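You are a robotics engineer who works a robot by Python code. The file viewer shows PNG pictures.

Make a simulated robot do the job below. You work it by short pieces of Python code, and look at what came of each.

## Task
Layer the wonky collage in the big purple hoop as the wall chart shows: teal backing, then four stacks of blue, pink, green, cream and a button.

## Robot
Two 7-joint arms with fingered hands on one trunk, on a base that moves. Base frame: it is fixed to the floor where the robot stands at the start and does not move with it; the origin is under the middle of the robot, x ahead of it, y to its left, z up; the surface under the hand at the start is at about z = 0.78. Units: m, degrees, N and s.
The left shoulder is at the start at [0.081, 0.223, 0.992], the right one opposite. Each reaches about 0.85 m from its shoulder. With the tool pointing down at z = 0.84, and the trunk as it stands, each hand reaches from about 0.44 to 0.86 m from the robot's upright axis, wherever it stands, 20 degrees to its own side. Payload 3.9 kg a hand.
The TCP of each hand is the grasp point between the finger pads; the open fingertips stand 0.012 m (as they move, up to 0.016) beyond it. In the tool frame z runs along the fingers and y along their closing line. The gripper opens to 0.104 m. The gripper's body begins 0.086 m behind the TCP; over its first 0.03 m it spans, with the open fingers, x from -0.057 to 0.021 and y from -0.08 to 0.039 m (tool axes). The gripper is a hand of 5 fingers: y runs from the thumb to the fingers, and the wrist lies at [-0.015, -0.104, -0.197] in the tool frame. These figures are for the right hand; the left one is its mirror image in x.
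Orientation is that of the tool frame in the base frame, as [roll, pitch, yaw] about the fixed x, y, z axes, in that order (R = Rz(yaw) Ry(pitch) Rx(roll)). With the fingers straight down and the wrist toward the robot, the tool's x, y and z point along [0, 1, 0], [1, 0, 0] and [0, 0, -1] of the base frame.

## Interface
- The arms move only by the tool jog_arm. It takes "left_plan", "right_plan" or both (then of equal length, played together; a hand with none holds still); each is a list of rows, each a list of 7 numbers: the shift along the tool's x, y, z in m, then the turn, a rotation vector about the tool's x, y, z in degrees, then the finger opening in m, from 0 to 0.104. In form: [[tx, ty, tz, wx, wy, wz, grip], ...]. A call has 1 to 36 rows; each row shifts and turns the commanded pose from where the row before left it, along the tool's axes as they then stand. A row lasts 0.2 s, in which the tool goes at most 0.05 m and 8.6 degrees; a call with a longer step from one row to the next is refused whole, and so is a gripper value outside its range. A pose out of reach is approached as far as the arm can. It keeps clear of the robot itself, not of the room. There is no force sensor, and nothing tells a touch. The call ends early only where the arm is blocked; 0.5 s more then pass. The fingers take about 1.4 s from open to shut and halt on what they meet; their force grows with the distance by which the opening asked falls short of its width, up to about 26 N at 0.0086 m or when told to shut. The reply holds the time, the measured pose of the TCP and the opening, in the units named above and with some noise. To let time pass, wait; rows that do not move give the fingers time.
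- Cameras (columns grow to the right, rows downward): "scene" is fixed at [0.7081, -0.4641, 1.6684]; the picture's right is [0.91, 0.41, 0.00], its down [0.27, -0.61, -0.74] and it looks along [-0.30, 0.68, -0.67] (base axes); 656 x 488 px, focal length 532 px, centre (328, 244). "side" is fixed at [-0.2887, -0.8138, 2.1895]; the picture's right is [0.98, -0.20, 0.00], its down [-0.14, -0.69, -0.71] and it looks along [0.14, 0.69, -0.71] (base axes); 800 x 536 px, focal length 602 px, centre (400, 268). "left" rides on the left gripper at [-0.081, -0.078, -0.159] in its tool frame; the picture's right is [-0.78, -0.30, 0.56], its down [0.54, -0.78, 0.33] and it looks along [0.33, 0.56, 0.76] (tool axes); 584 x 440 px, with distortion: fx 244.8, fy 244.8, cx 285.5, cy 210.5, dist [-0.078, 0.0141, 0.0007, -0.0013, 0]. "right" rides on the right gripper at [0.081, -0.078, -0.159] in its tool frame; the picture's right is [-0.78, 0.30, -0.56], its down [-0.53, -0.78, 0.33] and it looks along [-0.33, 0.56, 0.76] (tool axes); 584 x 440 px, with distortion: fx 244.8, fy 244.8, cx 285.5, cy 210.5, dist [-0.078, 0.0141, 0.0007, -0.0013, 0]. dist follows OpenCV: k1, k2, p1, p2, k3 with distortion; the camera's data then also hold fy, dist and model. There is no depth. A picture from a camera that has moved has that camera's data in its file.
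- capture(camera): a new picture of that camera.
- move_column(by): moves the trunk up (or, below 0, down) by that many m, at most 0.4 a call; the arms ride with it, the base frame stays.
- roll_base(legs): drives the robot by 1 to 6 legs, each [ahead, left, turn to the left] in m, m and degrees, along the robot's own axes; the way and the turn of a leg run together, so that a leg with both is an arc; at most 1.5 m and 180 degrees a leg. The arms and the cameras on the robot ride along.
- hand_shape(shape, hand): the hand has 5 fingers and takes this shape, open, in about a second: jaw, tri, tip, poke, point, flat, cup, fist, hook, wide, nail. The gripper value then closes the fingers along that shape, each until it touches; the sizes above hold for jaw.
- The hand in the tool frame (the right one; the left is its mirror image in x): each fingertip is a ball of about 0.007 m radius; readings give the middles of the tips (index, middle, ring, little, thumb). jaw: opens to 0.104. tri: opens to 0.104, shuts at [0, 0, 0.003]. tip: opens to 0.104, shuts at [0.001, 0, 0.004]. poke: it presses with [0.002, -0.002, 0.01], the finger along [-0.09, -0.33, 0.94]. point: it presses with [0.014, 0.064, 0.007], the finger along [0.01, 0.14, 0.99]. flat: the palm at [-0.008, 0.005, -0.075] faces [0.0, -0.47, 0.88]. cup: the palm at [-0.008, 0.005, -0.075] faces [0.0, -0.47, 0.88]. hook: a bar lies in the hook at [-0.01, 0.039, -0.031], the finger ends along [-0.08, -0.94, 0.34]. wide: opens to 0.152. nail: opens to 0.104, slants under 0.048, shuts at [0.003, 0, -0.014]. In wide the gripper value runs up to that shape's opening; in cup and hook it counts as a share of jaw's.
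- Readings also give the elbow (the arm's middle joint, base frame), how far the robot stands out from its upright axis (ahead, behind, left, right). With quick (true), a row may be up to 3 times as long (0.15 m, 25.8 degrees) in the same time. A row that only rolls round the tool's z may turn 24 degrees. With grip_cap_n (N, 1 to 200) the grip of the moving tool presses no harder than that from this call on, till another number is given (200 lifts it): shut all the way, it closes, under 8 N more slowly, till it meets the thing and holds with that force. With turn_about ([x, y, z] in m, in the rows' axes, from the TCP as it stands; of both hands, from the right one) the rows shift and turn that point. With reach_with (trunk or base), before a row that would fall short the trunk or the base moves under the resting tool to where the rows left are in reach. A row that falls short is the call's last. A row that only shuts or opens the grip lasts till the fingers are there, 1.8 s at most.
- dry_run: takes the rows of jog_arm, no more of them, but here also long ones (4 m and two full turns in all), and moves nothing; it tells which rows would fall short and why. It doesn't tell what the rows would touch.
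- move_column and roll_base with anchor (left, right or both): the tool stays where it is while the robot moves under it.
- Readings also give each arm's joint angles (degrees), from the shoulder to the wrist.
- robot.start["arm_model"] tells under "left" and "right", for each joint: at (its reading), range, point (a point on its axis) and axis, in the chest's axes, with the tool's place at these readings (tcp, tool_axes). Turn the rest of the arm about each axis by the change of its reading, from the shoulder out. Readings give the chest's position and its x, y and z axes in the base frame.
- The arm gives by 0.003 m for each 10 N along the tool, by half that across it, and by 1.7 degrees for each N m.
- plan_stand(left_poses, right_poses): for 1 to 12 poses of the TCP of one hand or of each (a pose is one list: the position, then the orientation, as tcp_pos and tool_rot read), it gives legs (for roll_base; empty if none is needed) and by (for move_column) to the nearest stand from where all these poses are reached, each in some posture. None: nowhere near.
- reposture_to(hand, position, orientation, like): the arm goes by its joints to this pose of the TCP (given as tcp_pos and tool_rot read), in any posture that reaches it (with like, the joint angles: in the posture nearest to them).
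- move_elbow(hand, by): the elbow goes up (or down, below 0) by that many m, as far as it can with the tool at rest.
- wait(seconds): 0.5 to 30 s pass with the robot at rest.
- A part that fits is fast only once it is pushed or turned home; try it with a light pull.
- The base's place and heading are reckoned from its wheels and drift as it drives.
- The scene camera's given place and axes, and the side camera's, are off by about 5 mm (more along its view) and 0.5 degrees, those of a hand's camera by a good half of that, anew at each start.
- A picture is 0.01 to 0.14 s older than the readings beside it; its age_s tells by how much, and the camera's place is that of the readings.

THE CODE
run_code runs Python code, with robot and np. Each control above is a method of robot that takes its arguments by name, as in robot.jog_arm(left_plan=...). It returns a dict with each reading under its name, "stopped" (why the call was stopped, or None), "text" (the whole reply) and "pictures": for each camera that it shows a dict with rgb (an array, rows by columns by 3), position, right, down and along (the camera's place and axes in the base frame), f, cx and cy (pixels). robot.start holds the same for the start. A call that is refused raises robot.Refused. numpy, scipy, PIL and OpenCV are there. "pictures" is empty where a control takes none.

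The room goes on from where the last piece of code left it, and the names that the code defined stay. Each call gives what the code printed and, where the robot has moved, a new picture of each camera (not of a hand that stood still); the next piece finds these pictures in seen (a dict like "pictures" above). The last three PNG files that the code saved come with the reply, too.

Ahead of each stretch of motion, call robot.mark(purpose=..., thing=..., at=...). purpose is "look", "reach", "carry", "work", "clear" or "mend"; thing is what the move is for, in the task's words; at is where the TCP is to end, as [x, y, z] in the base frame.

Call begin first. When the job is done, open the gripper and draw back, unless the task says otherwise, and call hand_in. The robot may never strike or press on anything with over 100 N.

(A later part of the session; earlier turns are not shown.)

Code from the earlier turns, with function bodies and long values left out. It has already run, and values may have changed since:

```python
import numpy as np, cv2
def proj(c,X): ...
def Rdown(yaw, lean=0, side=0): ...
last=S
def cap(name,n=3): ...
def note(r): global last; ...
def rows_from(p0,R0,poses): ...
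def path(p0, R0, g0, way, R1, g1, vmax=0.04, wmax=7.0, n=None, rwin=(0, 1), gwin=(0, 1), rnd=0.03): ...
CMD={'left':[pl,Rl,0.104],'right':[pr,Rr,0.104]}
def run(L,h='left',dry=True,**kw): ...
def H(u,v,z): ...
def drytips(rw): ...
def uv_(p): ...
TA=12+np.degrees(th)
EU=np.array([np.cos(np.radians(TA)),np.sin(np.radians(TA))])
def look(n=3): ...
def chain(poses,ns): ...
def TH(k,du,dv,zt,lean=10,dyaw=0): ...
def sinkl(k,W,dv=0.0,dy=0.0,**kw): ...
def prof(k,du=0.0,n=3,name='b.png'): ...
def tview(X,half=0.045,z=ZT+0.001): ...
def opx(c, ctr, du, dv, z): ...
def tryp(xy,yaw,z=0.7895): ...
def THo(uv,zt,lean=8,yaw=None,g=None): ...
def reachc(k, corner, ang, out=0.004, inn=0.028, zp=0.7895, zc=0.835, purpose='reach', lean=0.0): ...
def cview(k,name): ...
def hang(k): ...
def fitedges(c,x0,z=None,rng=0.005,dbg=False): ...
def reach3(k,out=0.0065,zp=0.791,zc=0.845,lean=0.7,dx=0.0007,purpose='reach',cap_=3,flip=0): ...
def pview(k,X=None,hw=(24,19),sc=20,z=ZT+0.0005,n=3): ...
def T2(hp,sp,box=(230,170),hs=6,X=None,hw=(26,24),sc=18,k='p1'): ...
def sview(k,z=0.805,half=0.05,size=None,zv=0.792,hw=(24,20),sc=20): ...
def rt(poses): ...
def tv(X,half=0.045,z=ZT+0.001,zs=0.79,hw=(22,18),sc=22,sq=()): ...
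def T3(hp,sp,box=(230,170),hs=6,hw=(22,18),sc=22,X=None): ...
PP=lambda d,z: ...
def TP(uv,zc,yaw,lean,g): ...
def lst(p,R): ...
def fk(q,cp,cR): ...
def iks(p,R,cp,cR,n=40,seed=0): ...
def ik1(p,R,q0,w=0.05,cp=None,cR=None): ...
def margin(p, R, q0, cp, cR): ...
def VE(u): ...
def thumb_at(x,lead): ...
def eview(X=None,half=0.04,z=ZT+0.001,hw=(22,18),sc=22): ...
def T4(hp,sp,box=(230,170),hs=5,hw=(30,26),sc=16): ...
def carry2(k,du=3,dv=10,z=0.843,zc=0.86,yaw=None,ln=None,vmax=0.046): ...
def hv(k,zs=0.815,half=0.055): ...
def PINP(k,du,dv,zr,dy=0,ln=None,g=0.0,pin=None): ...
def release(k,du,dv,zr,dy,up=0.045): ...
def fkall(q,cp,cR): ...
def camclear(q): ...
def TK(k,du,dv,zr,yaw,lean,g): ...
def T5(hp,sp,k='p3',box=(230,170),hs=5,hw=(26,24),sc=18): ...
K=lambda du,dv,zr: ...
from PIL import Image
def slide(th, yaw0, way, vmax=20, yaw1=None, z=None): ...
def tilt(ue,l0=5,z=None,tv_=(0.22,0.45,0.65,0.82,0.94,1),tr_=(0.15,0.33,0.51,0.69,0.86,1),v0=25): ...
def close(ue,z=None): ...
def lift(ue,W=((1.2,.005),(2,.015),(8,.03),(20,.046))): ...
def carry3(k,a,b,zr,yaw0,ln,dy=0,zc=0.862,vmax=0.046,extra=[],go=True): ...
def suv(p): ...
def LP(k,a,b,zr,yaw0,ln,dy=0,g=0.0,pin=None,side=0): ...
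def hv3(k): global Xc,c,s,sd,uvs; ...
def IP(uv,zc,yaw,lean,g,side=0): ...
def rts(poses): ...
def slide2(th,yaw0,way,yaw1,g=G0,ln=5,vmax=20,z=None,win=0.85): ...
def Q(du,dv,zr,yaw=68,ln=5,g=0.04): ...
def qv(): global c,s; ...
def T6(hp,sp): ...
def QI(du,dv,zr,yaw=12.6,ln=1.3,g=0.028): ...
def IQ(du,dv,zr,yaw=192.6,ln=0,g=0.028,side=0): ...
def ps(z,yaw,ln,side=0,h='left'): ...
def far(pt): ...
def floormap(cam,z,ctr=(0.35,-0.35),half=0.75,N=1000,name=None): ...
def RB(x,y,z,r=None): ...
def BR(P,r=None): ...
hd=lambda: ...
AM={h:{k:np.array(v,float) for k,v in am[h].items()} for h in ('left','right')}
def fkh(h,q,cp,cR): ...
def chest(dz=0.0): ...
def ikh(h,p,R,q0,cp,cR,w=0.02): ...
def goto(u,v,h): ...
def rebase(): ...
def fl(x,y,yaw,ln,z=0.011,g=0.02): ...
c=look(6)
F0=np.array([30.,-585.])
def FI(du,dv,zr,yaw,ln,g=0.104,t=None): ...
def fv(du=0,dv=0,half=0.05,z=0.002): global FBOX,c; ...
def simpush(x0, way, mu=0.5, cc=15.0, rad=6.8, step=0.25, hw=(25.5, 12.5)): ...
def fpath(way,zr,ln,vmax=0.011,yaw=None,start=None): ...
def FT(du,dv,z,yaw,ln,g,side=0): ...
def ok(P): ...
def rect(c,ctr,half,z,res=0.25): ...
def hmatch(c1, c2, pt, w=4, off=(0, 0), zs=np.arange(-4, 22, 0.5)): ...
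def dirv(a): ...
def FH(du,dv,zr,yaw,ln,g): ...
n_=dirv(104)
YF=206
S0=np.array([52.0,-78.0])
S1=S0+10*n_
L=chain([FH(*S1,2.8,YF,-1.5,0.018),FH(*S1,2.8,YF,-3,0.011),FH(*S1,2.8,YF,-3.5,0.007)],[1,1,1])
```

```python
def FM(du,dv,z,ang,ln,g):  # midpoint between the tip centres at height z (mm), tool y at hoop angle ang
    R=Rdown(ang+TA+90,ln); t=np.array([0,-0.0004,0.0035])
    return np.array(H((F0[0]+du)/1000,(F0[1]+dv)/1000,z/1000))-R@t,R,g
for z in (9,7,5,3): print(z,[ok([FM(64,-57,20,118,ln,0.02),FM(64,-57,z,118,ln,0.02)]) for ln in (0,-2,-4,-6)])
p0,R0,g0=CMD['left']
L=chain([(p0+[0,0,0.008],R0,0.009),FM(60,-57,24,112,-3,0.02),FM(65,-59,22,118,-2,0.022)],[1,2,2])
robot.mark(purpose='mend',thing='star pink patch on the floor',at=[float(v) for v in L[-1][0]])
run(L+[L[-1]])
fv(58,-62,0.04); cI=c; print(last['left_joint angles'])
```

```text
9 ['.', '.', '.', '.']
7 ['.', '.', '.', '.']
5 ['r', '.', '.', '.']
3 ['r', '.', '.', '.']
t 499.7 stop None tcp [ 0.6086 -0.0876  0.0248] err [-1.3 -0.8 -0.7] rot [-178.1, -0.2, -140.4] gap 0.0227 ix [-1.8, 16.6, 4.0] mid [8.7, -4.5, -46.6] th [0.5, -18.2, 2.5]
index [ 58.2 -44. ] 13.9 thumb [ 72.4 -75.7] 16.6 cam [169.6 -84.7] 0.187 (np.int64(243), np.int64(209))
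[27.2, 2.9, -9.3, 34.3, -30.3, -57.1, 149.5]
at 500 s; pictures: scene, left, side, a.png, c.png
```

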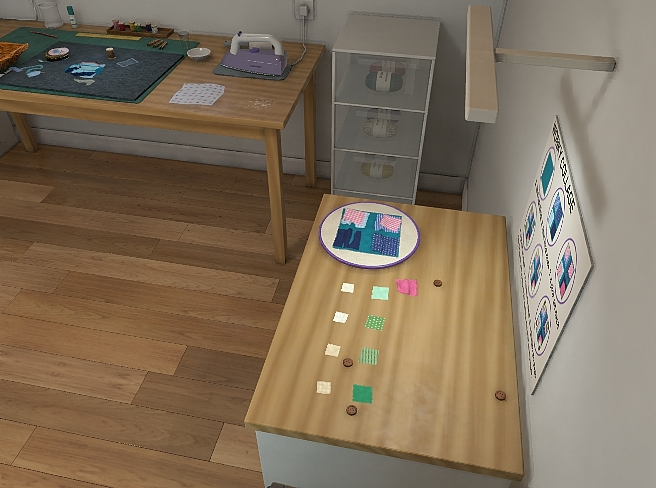

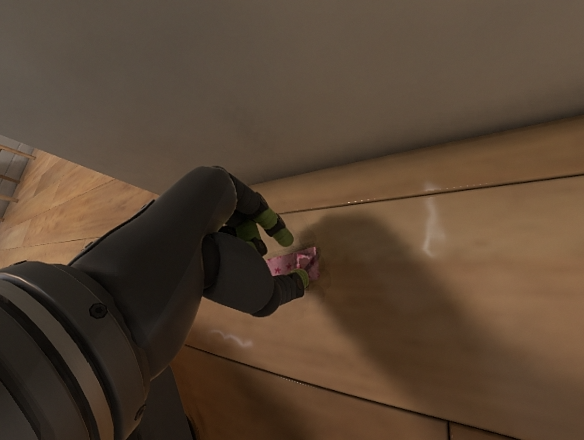

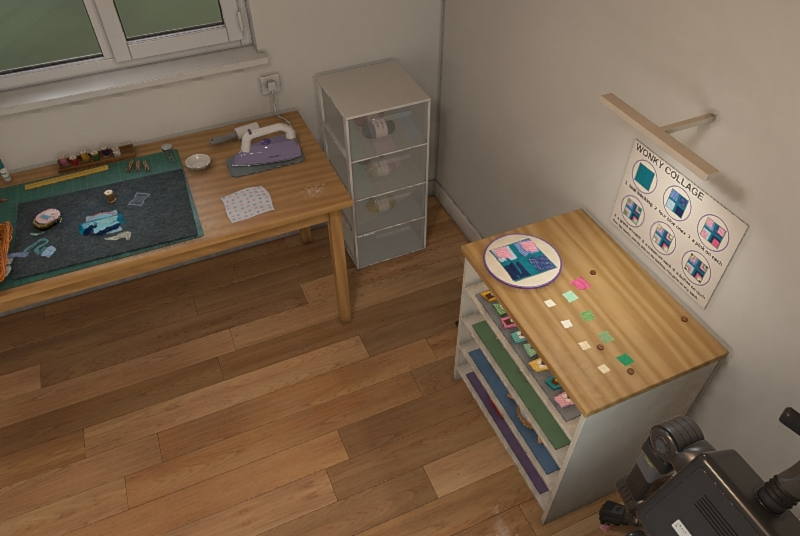

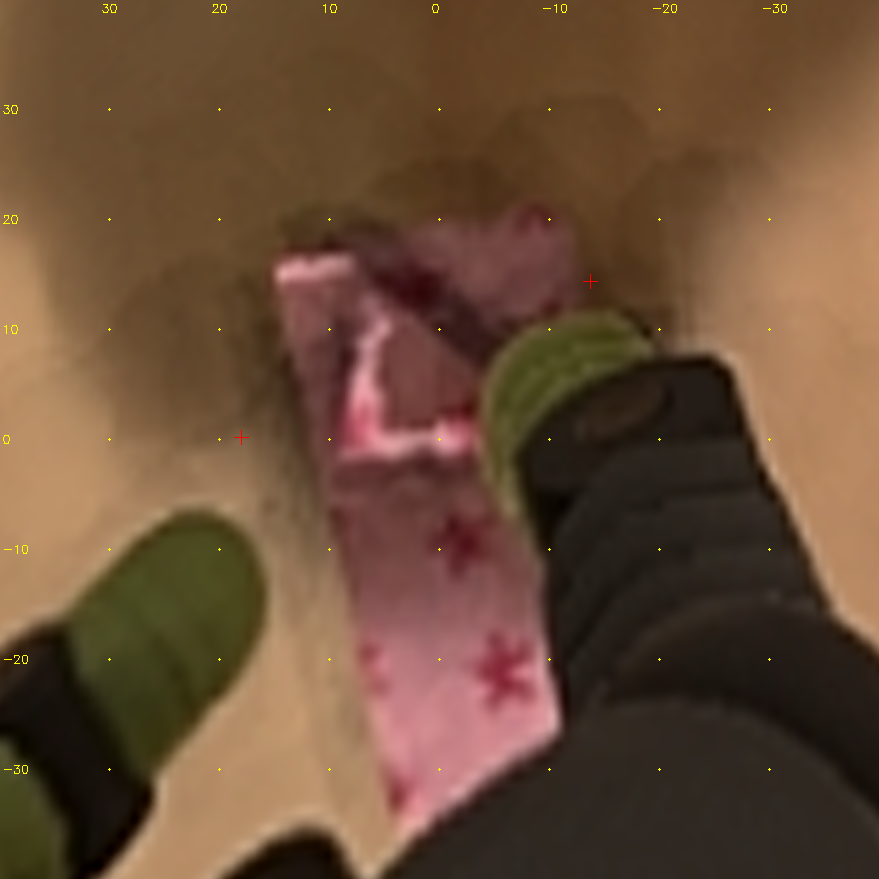

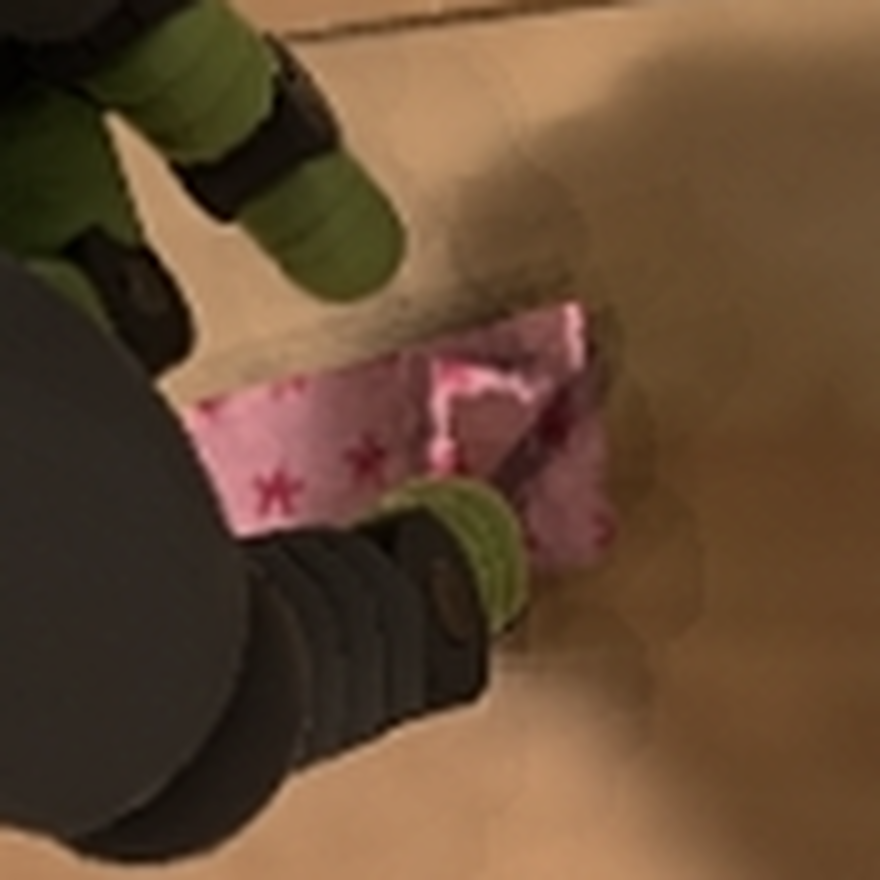

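```python
L=chain([FM(64.5,-57.8,14,120,-1.5,0.022),FM(64.5,-57.8,9.0,120,-1.5,0.022)],[1,2])
robot.mark(purpose='mend',thing='star pink patch on the floor',at=[float(v) for v in L[-1][0]])
run(L)
fv(58,-62,0.04); cJ=c; print(last['left_joint angles'])
```

```text
t 500.5 stop None tcp [ 0.6088 -0.0846  0.0129] err [-0.4  1.2  0.4] rot [-178.7, -0.1, -138.4] gap 0.0228 ix [-1.8, 16.6, 4.0] mid [8.7, -4.5, -46.6] th [0.5, -18.2, 2.5]
index [ 57.9 -40.5] 2.0 thumb [ 73.2 -71.8] 4.3 cam [171.2 -79.3] 0.174 (np.int64(235), np.int64(211))
[35.3, 1.7, -10.0, 17.3, -32.4, -50.4, 156.3]
at 501 s; pictures: scene, left, side, a.png, c.png
```

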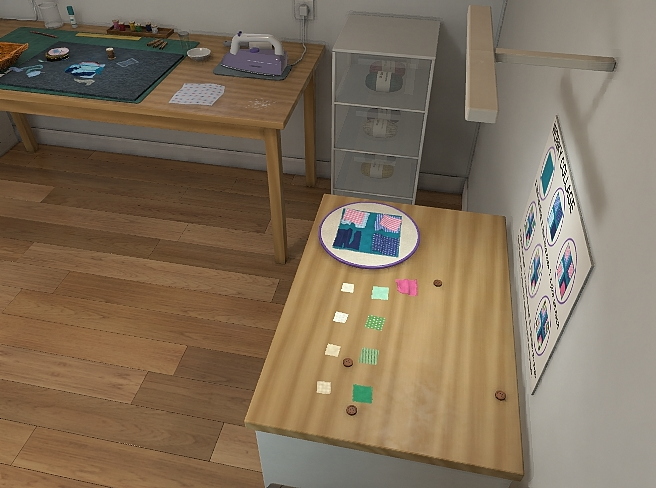

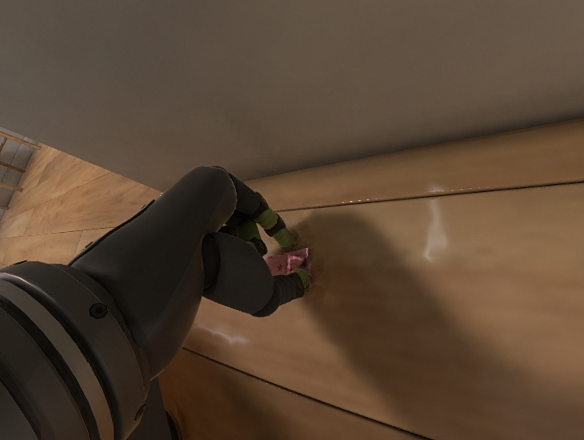

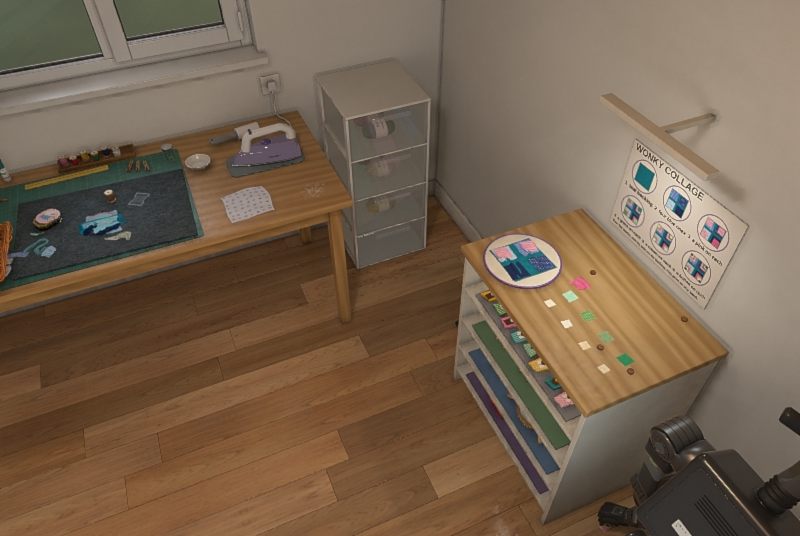

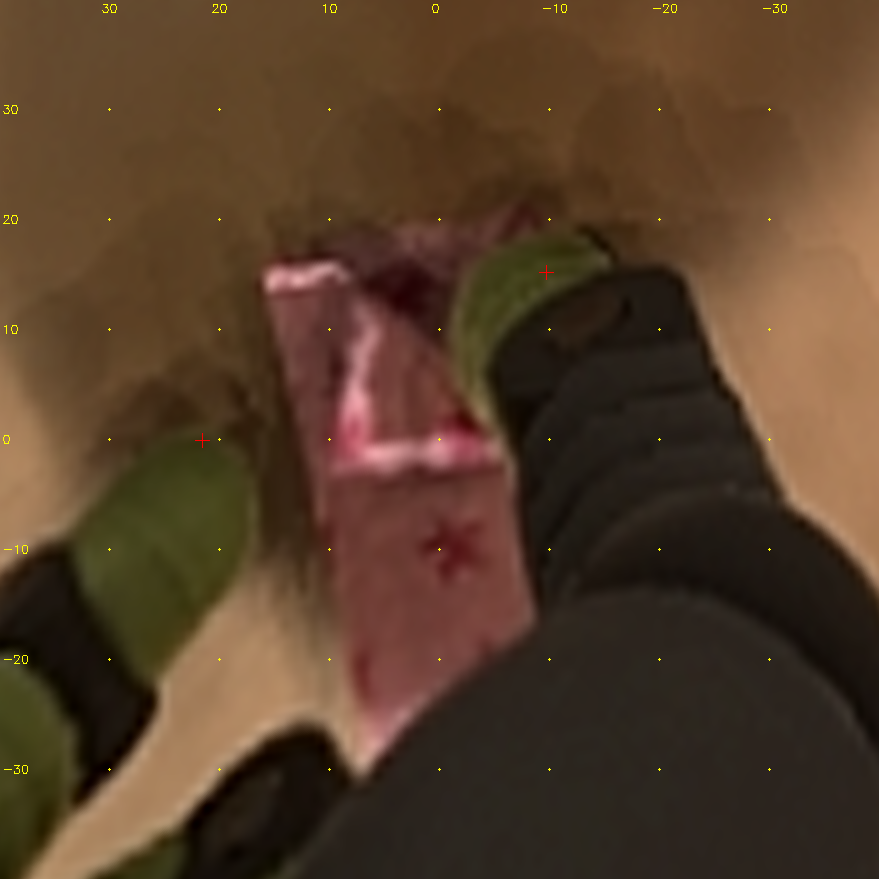

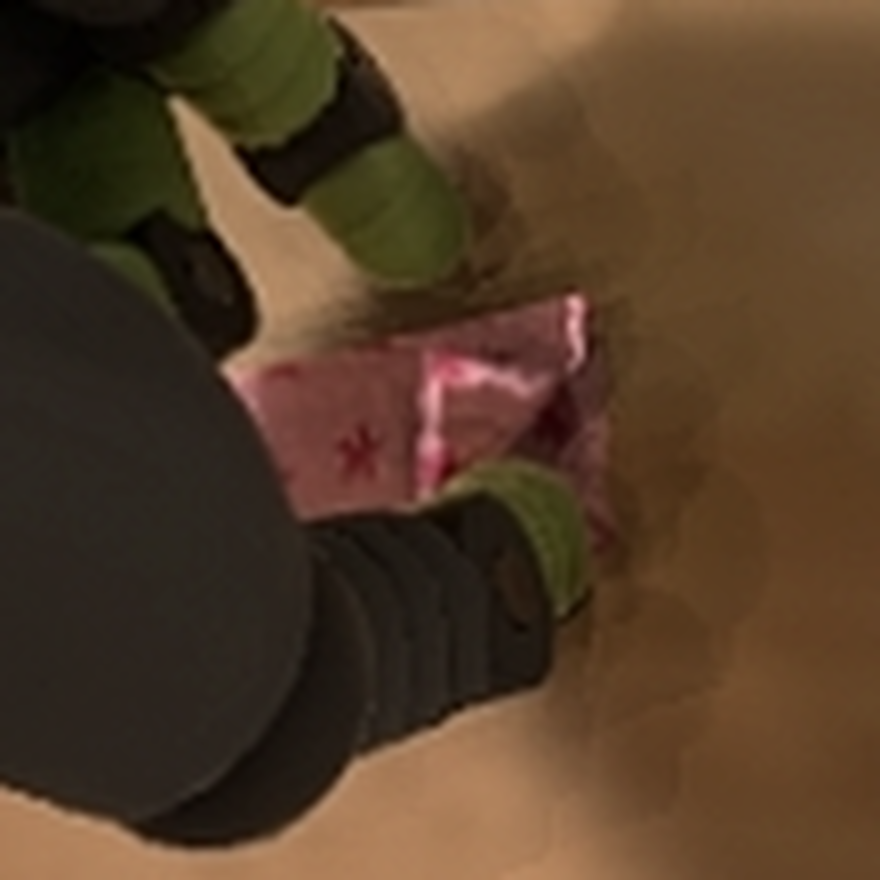

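```python
m0=np.array([64.3,-58.0]); d_=dirv(120)
L=[FM(*m0,7.9,120,-2,0.022),FM(*(m0+0.3*d_),7.7,120,-2.7,0.017),FM(*(m0+1.5*d_),7.5,120,-3.5,0.012),FM(*(m0+1.5*d_),7.5,120,-3.5,0.012)]
robot.mark(purpose='mend',thing='star pink patch on the floor',at=[float(v) for v in L[-1][0]])
run(L)
fv(58,-62,0.04); cK=c; print(last['left_joint angles'])
```

```text
t 501.8 stop None tcp [ 0.6077 -0.0842  0.0095] err [-0.3  0.6 -1.5] rot [-176.7, 0.1, -138.2] gap 0.0175 ix [-1.0, 11.8, 1.7] mid [9.0, -2.6, -55.1] th [-0.9, -10.0, 0.5]
index [ 59.  -44.9] 1.0 thumb [ 69.7 -63.7] 3.4 cam [167.5 -74. ] 0.174 (np.int64(234), np.int64(210))
[32.7, 2.6, -8.9, 22.1, -30.6, -50.0, 153.4]
at 502 s; pictures: scene, left, side, a.png, c.png
```

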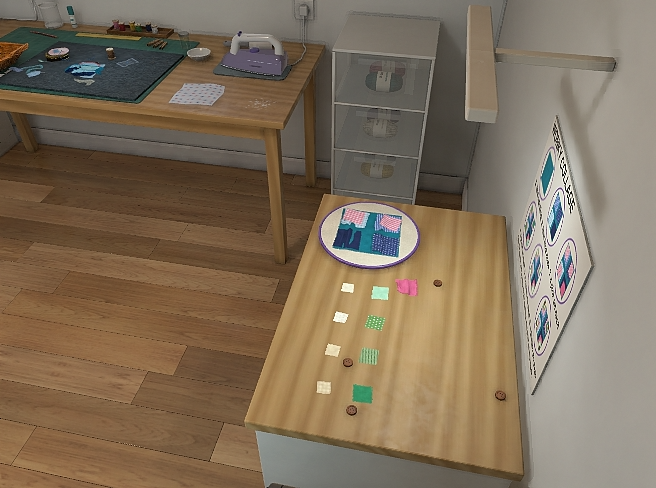

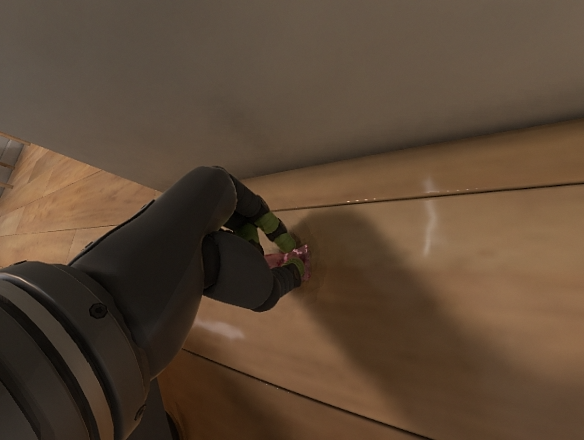

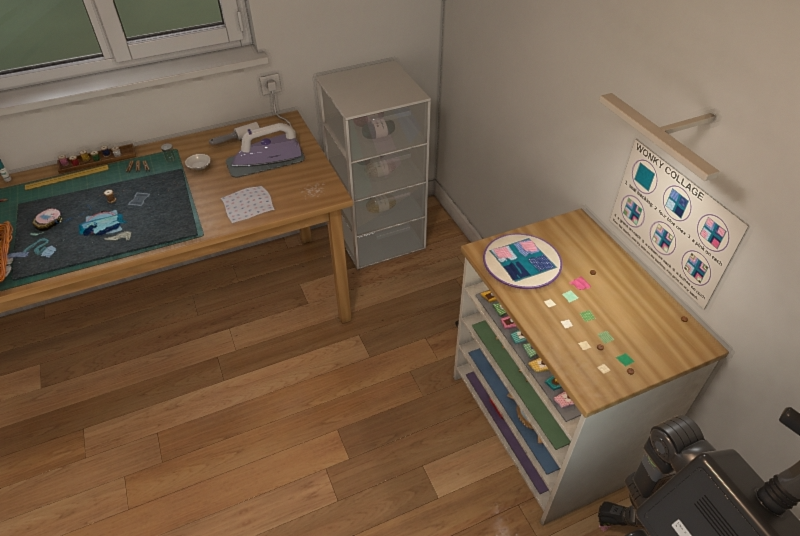

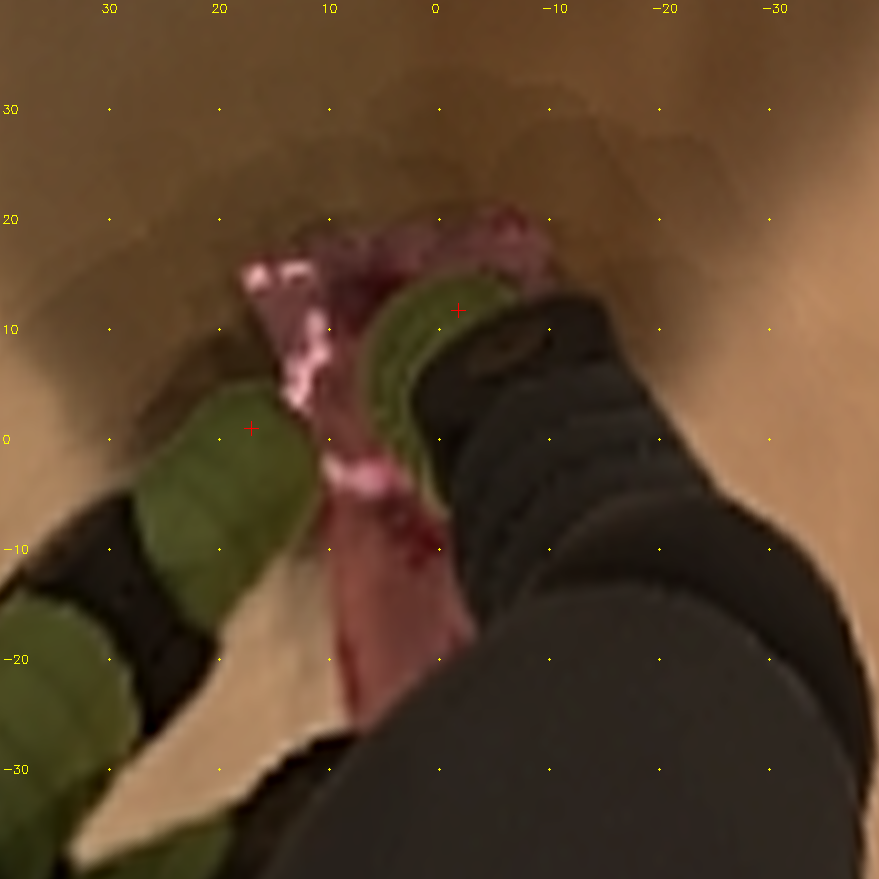

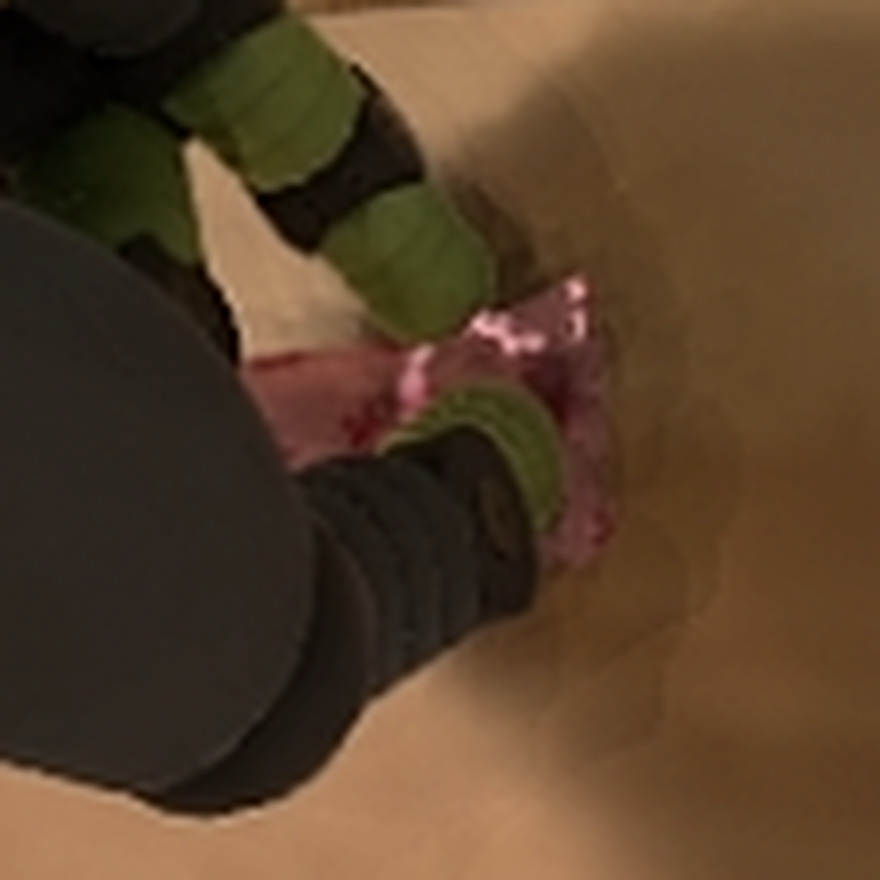

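```python
p0,R0,g0=CMD['left']
L=[(p0,R0,0.0),(p0+[0,0,0.002],R0,0.0),(p0+[0,0,0.006],R0,0.0),(p0+[0,0,0.013],R0,0.0),(p0+[0,0,0.022],R0,0.0)]
robot.mark(purpose='mend',thing='star pink patch on the floor',at=[float(v) for v in L[-1][0]])
run(L,grip_cap_n=6)
fv(50,-58,0.05); cL=c; print(last['left_joint angles'])
```

```text
t 503.3 stop None tcp [ 0.607  -0.0835  0.0331] err [-1.   1.3  0.1] rot [-176.5, 0.0, -138.3] gap 0.0128 ix [-1.8, 7.9, 1.3] mid [8.8, -2.2, -59.4] th [-0.9, -6.8, 0.0]
index [ 61.4 -47.7] 24.9 thumb [ 67.9 -60.8] 27.1 cam [167.2 -73.5] 0.197 (np.int64(240), np.int64(208))
[24.1, 3.7, -7.2, 41.0, -27.7, -58.6, 146.7]
at 507 s; pictures: scene, left, side, a.png, c.png
```

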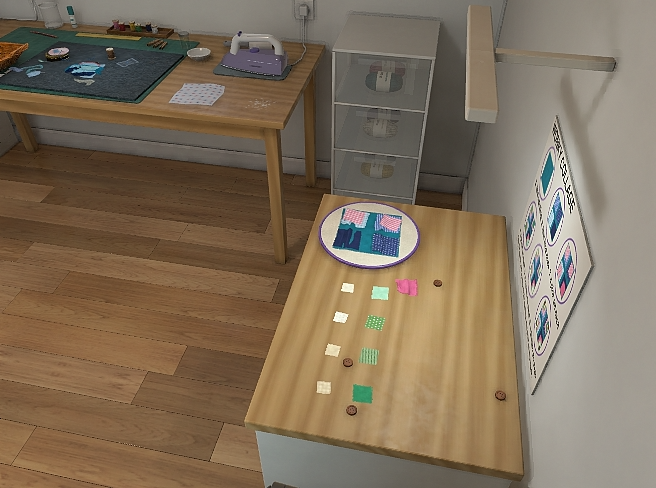

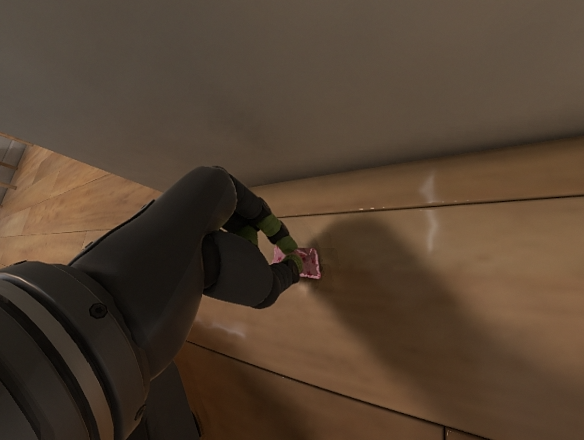

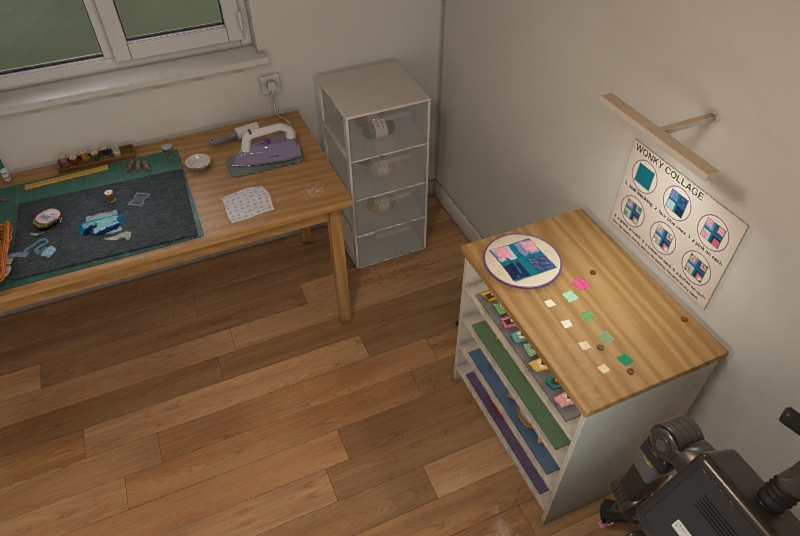

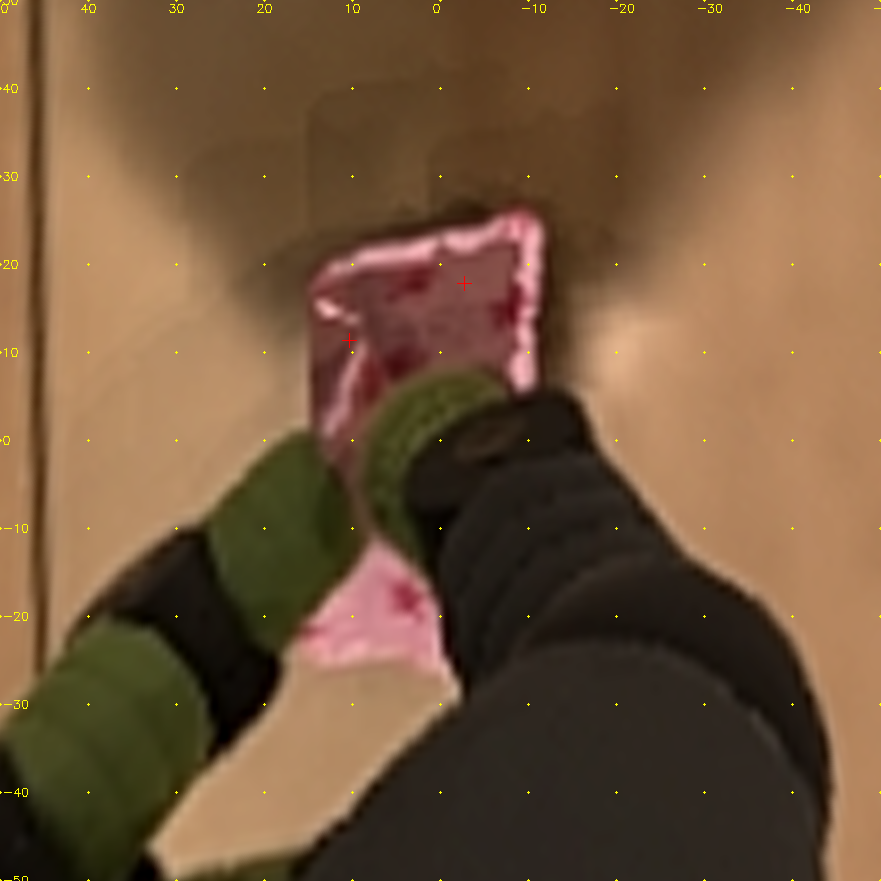

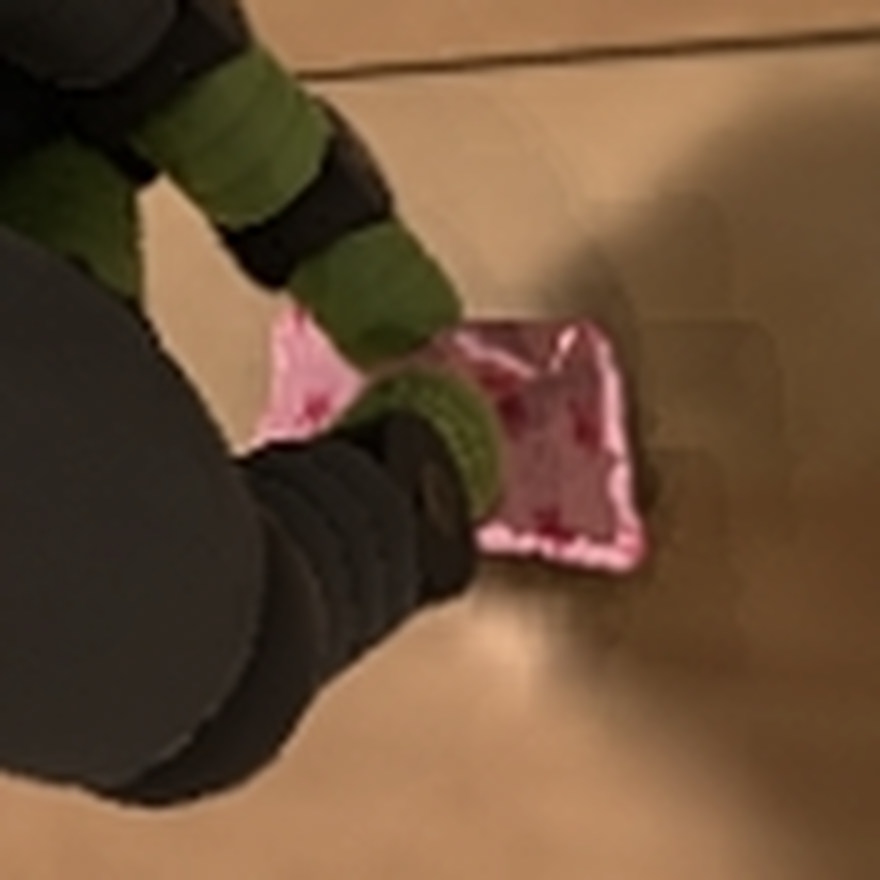

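```python
p0,R0,g0=CMD['left']
L=path(p0,R0,0.0,[p0+np.r_[0.02*EU,0.05]],R0,0.0,n=5)
robot.mark(purpose='mend',thing='star pink patch',at=[float(v) for v in L[-1][0]])
run(L)
c=look(5); cM=c
Image.fromarray(cv2.resize(np.clip(c['rgb'][205:315,240:350]*1.4,0,255).astype(np.uint8),None,fx=8,fy=8,interpolation=cv2.INTER_LANCZOS4)).save('c.png')
s=cap('side',4); q=proj(s,c['tcp']).astype(int); print(q)
Image.fromarray(cv2.resize(np.clip(s['rgb'][q[1]-25:min(536,q[1]+25),q[0]-25:q[0]+25]*1.8,0,255).astype(np.uint8),None,fx=14,fy=14,interpolation=cv2.INTER_LANCZOS4)).save('a.png')
```

```text
t 509.1 stop None tcp [ 0.6259 -0.0813  0.0821] err [-1.6 -0.5 -0.9] rot [-176.5, -0.1, -138.3] gap 0.0118 ix [-0.2, 7.5, 2.1] mid [8.8, -2.2, -59.4] th [-0.1, -6.9, 1.4]
[613 509]
at 515 s; pictures: scene, left, side, c.png, a.png
```

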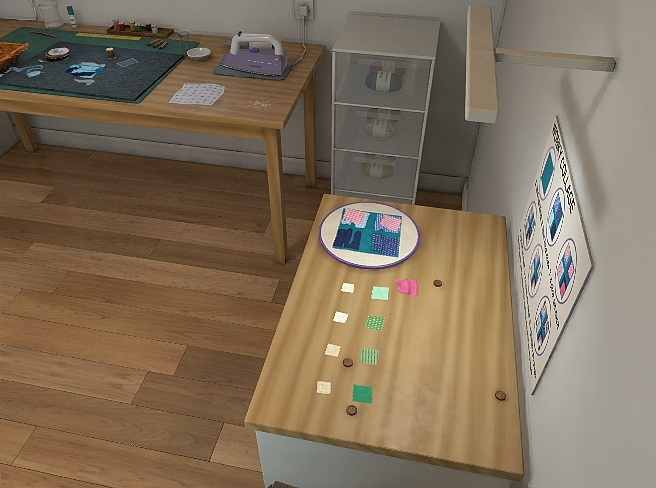

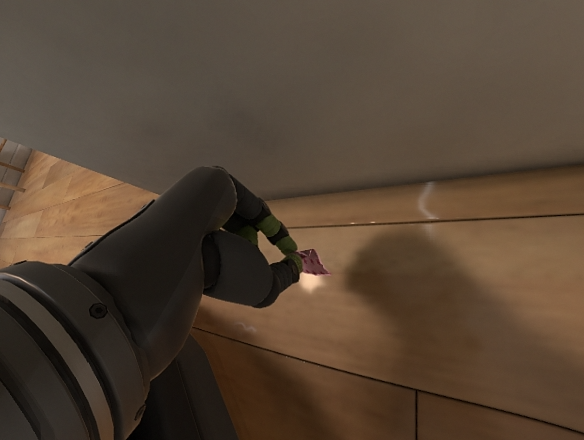

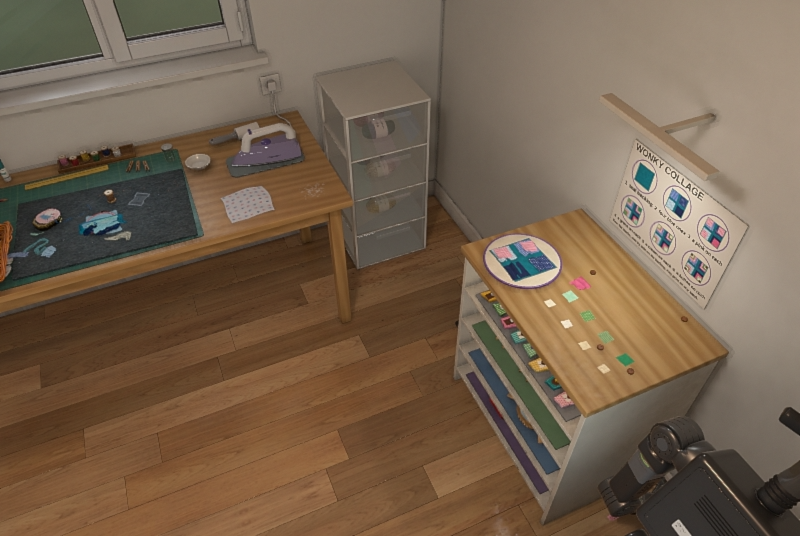

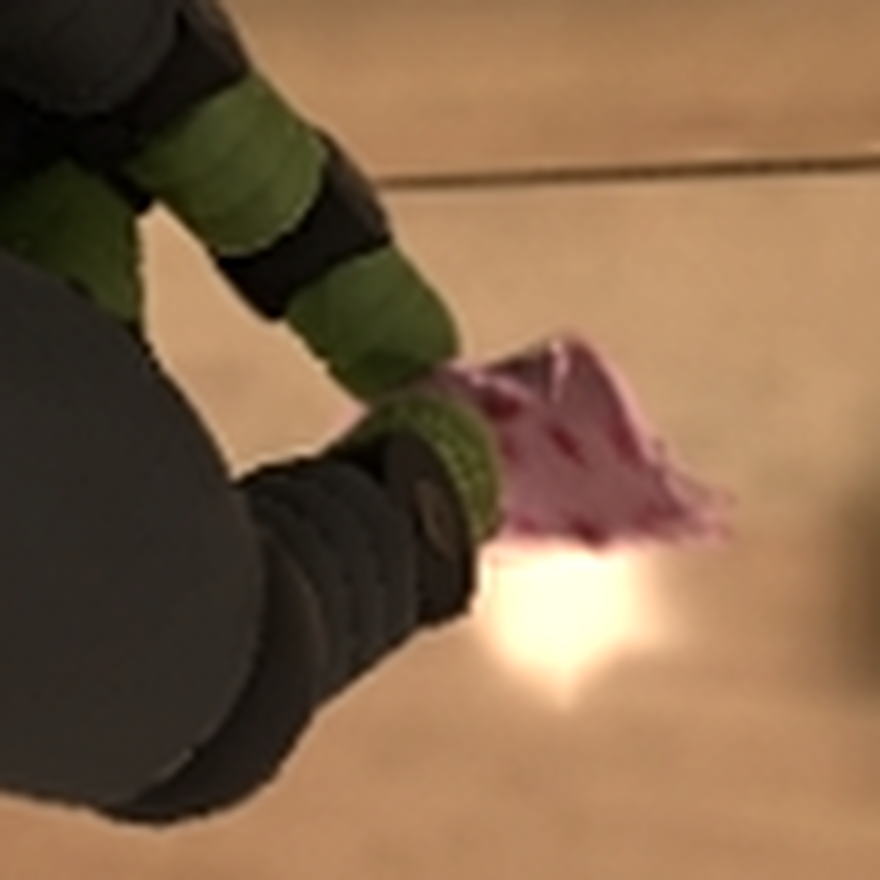

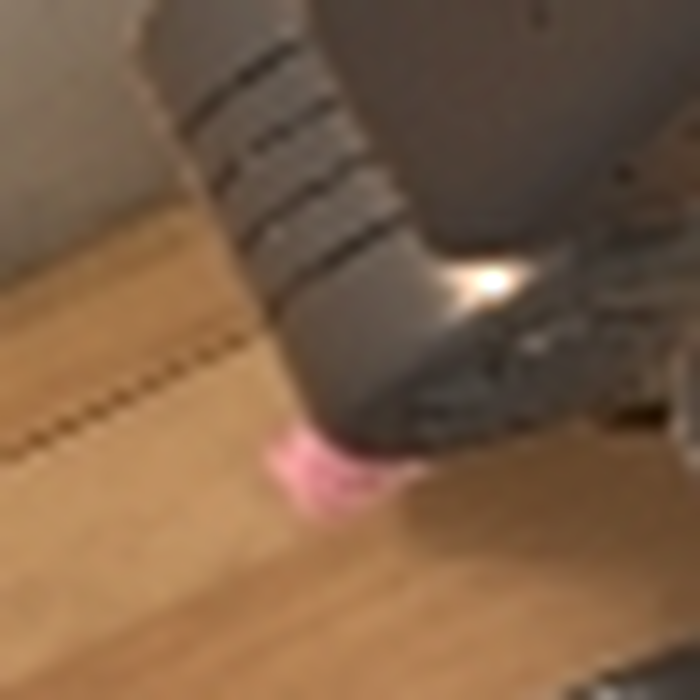

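```python
def hold(n=2,name='c.png'):
    global c
    c=look(n); Image.fromarray(cv2.resize(np.clip(c['rgb'][200:320,240:360]*1.3,0,255).astype(np.uint8),None,fx=7,fy=7,interpolation=cv2.INTER_LANCZOS4)).save(name)
pe=CMD['left'][0]-0.40*np.r_[EU,0]+[0,0,0.125]
robot.mark(purpose='mend',thing='star pink patch',at=[float(v) for v in pe])
r=note(robot.roll_base(legs=[[-0.40,-0.005,0]])); print(r['stopped'],r['robot x, y, heading'],r['left_finger_gap'])
r=note(robot.move_column(by=0.125)); print(r['stopped'],r['left_tcp_pos'],r['left_tool_rot'],r['left_joint angles'],r['chest position'],r['trunk travel left (down, up)'],r['stands out'])
rebase(); hold()
```

```text
None [0.0285, -0.5415, 11.9] 0.0118
None [0.2296, -0.171, 0.2078] [-176.3, 0.2, -138.6] [24.1, -0.3, 6.1, 23.8, -39.5, -55.6, 143.1] [0.0674, -0.5321, 1.0026] [-0.126, 0.266] [0.363, 0.44, 0.368, 0.353]
sync: cmd-mine mm [ 0.6 -0.6 -0.6] meas-cmd [-0.6  0.6  0.6] rpy [-176.47    0.04 -138.52]
at 521 s; pictures: scene, right, left, side, c.png
```

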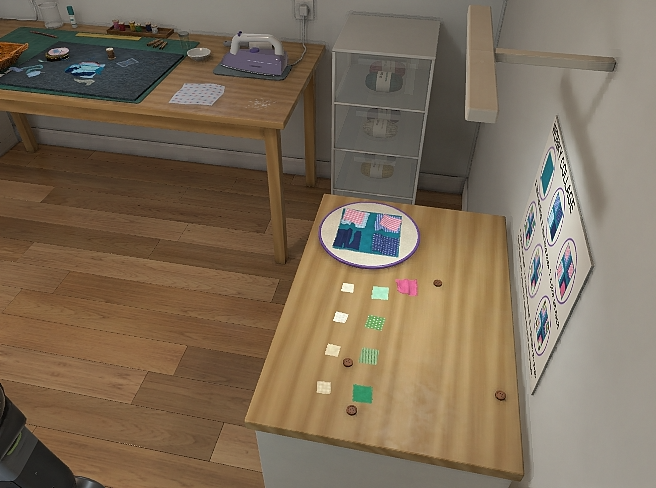

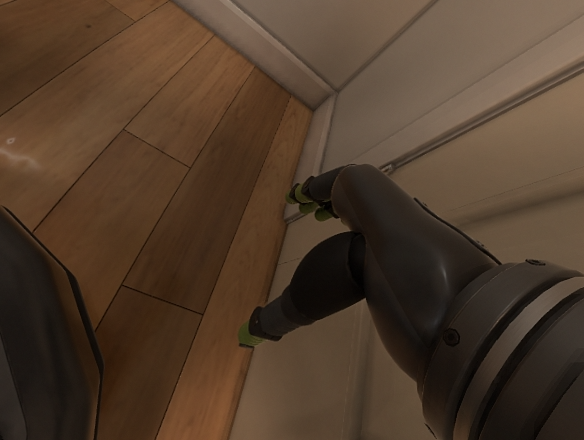

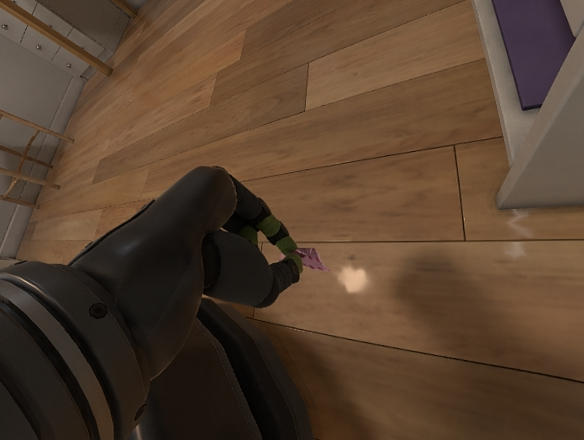

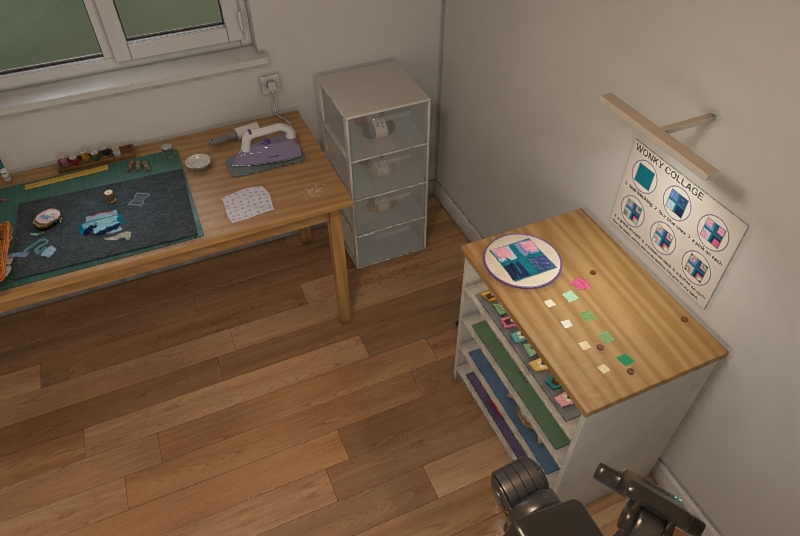

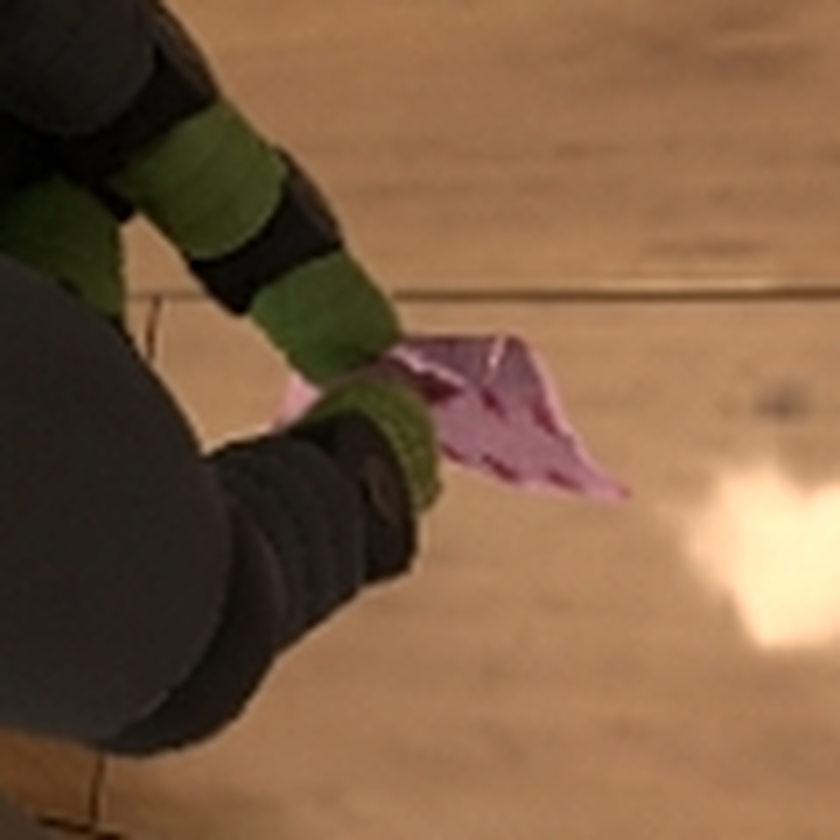

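```python
print(robot.start['left_joint angles'],robot.start['left_tcp_pos'],robot.start['left_tool_rot'],AM['left']['range'].tolist())
p0,R0,g0=CMD['left']; print(BR(p0), BR(H(-0.143,-0.559,0)))
def RP(x,y,z,yaw,ln=0,side=0,g=0.0): return RB(x,y,z),Rdown(hd()+yaw,ln,side),g
tests={
'A':[RP(0.30,0.30,0.35,185,0),RP(0.38,0.26,0.55,140,10),RP(0.46,0.24,0.75,100,10),RP(0.50,0.26,0.92,75,10),RP(0.45,0.45,0.92,45,5)],
'B':[RP(0.32,0.28,0.35,170,0),RP(0.42,0.24,0.50,120,15),RP(0.50,0.22,0.72,90,15),RP(0.52,0.26,0.92,70,10),RP(0.45,0.50,0.92,35,5)],
}
for k,P in tests.items(): print(k,robot.dry_run(left_plan=rows_from(p0,R0,P))['text'][:900],'\n')
```

```text
[24.5, 81.3, 46.8, 121.9, 93.8, -110.7, 27.3] [0.349, 0.424, 1.0031] [-179.9, 0.1, 90.1] [[-66.0, 170.0], [-23.0, 147.0], [-147.0, 147.0], [2.0, 144.0], [-164.0, 164.0], [-115.0, 115.0], [-172.0, 172.0]]
[0.27369745 0.31784431 0.20722329] [0.42475866 0.40852884 0.        ]
A every row is in reach
left fingertips at the last pose, as now bent (base frame): [[0.382, -0.012, 0.919], [0.375, 0.005, 0.979], [0.382, 0.019, 0.984], [0.386, 0.031, 0.989], [0.37, -0.003, 0.918]] 

B every row is in reach
left fingertips at the last pose, as now bent (base frame): [[0.372, 0.036, 0.919], [0.367, 0.053, 0.979], [0.376, 0.067, 0.985], [0.383, 0.077, 0.989], [0.361, 0.047, 0.919]]
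at 521 s; pictures: scene, side
```

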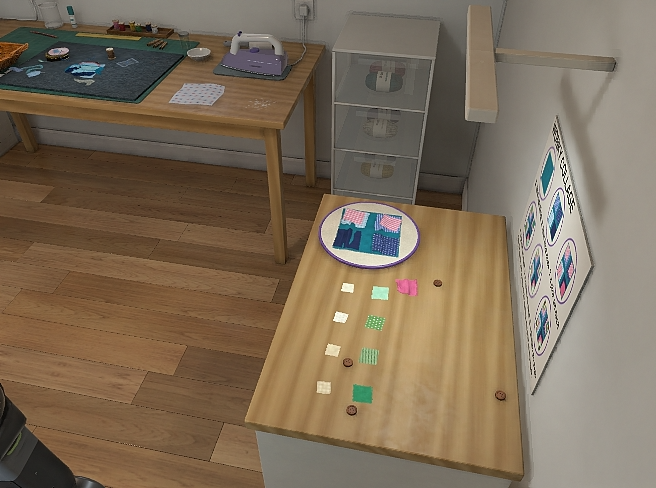

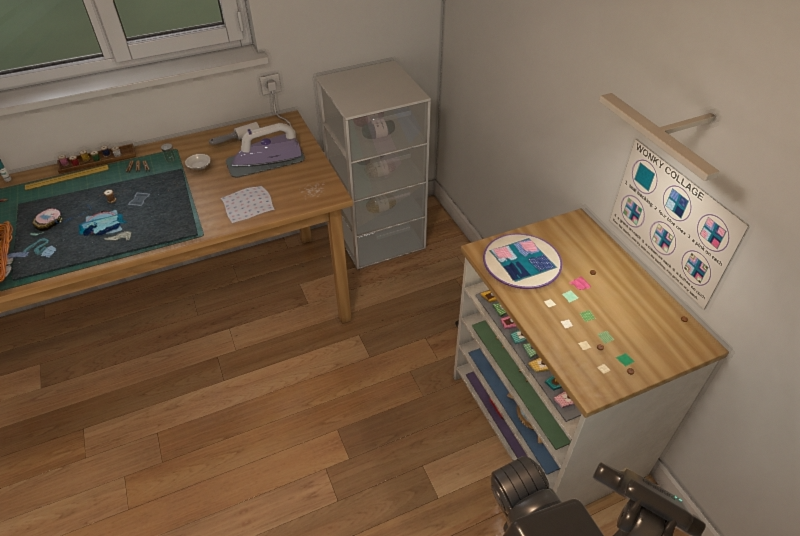

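```python
from scipy.interpolate import PchipInterpolator
def spline(keys,ts,n,ease=0.6):
    K=np.array(keys,float); f=PchipInterpolator(ts,K); t=np.arange(1,n+1)/n; e=(1-ease)*t+ease*(3*t*t-2*t**3); return f(e)
x0=BR(p0)
keys=[[x0[0],x0[1],x0[2],209.5,-3.5],[0.32,0.28,0.35,174,2],[0.42,0.24,0.52,128,14],[0.50,0.23,0.73,92,16],[0.52,0.28,0.89,68,14],[0.48,0.46,0.905,45,10]]
L=[RP(*k) for k in spline(keys,[0,0.19,0.43,0.65,0.83,1],32,0.45)]
rw=np.array(rows_from(p0,R0,L)); print(np.linalg.norm(rw[:,:3],axis=1).max(),np.linalg.norm(rw[:,3:6],axis=1).max())
robot.mark(purpose='mend',thing='star pink patch',at=[float(v) for v in L[-1][0]])
run(L); print(last['left_joint angles'],last['left_elbow']); hold()
```

```text
0.04130947902600259 7.442000454396364
t 528.4 stop None tcp [0.4032 0.0071 0.9055] err [-0.5 -2.   0.5] rot [170.0, 0.0, 56.8] gap 0.0118 ix [-1.0, 6.5, 2.4] mid [8.8, -2.2, -59.4] th [0.0, -7.3, 0.9]
[41.5, 72.4, 7.6, 90.1, 103.8, -88.8, -37.6] [0.0583, 0.0143, 0.9152]
at 529 s; pictures: scene, left, side, c.png
```

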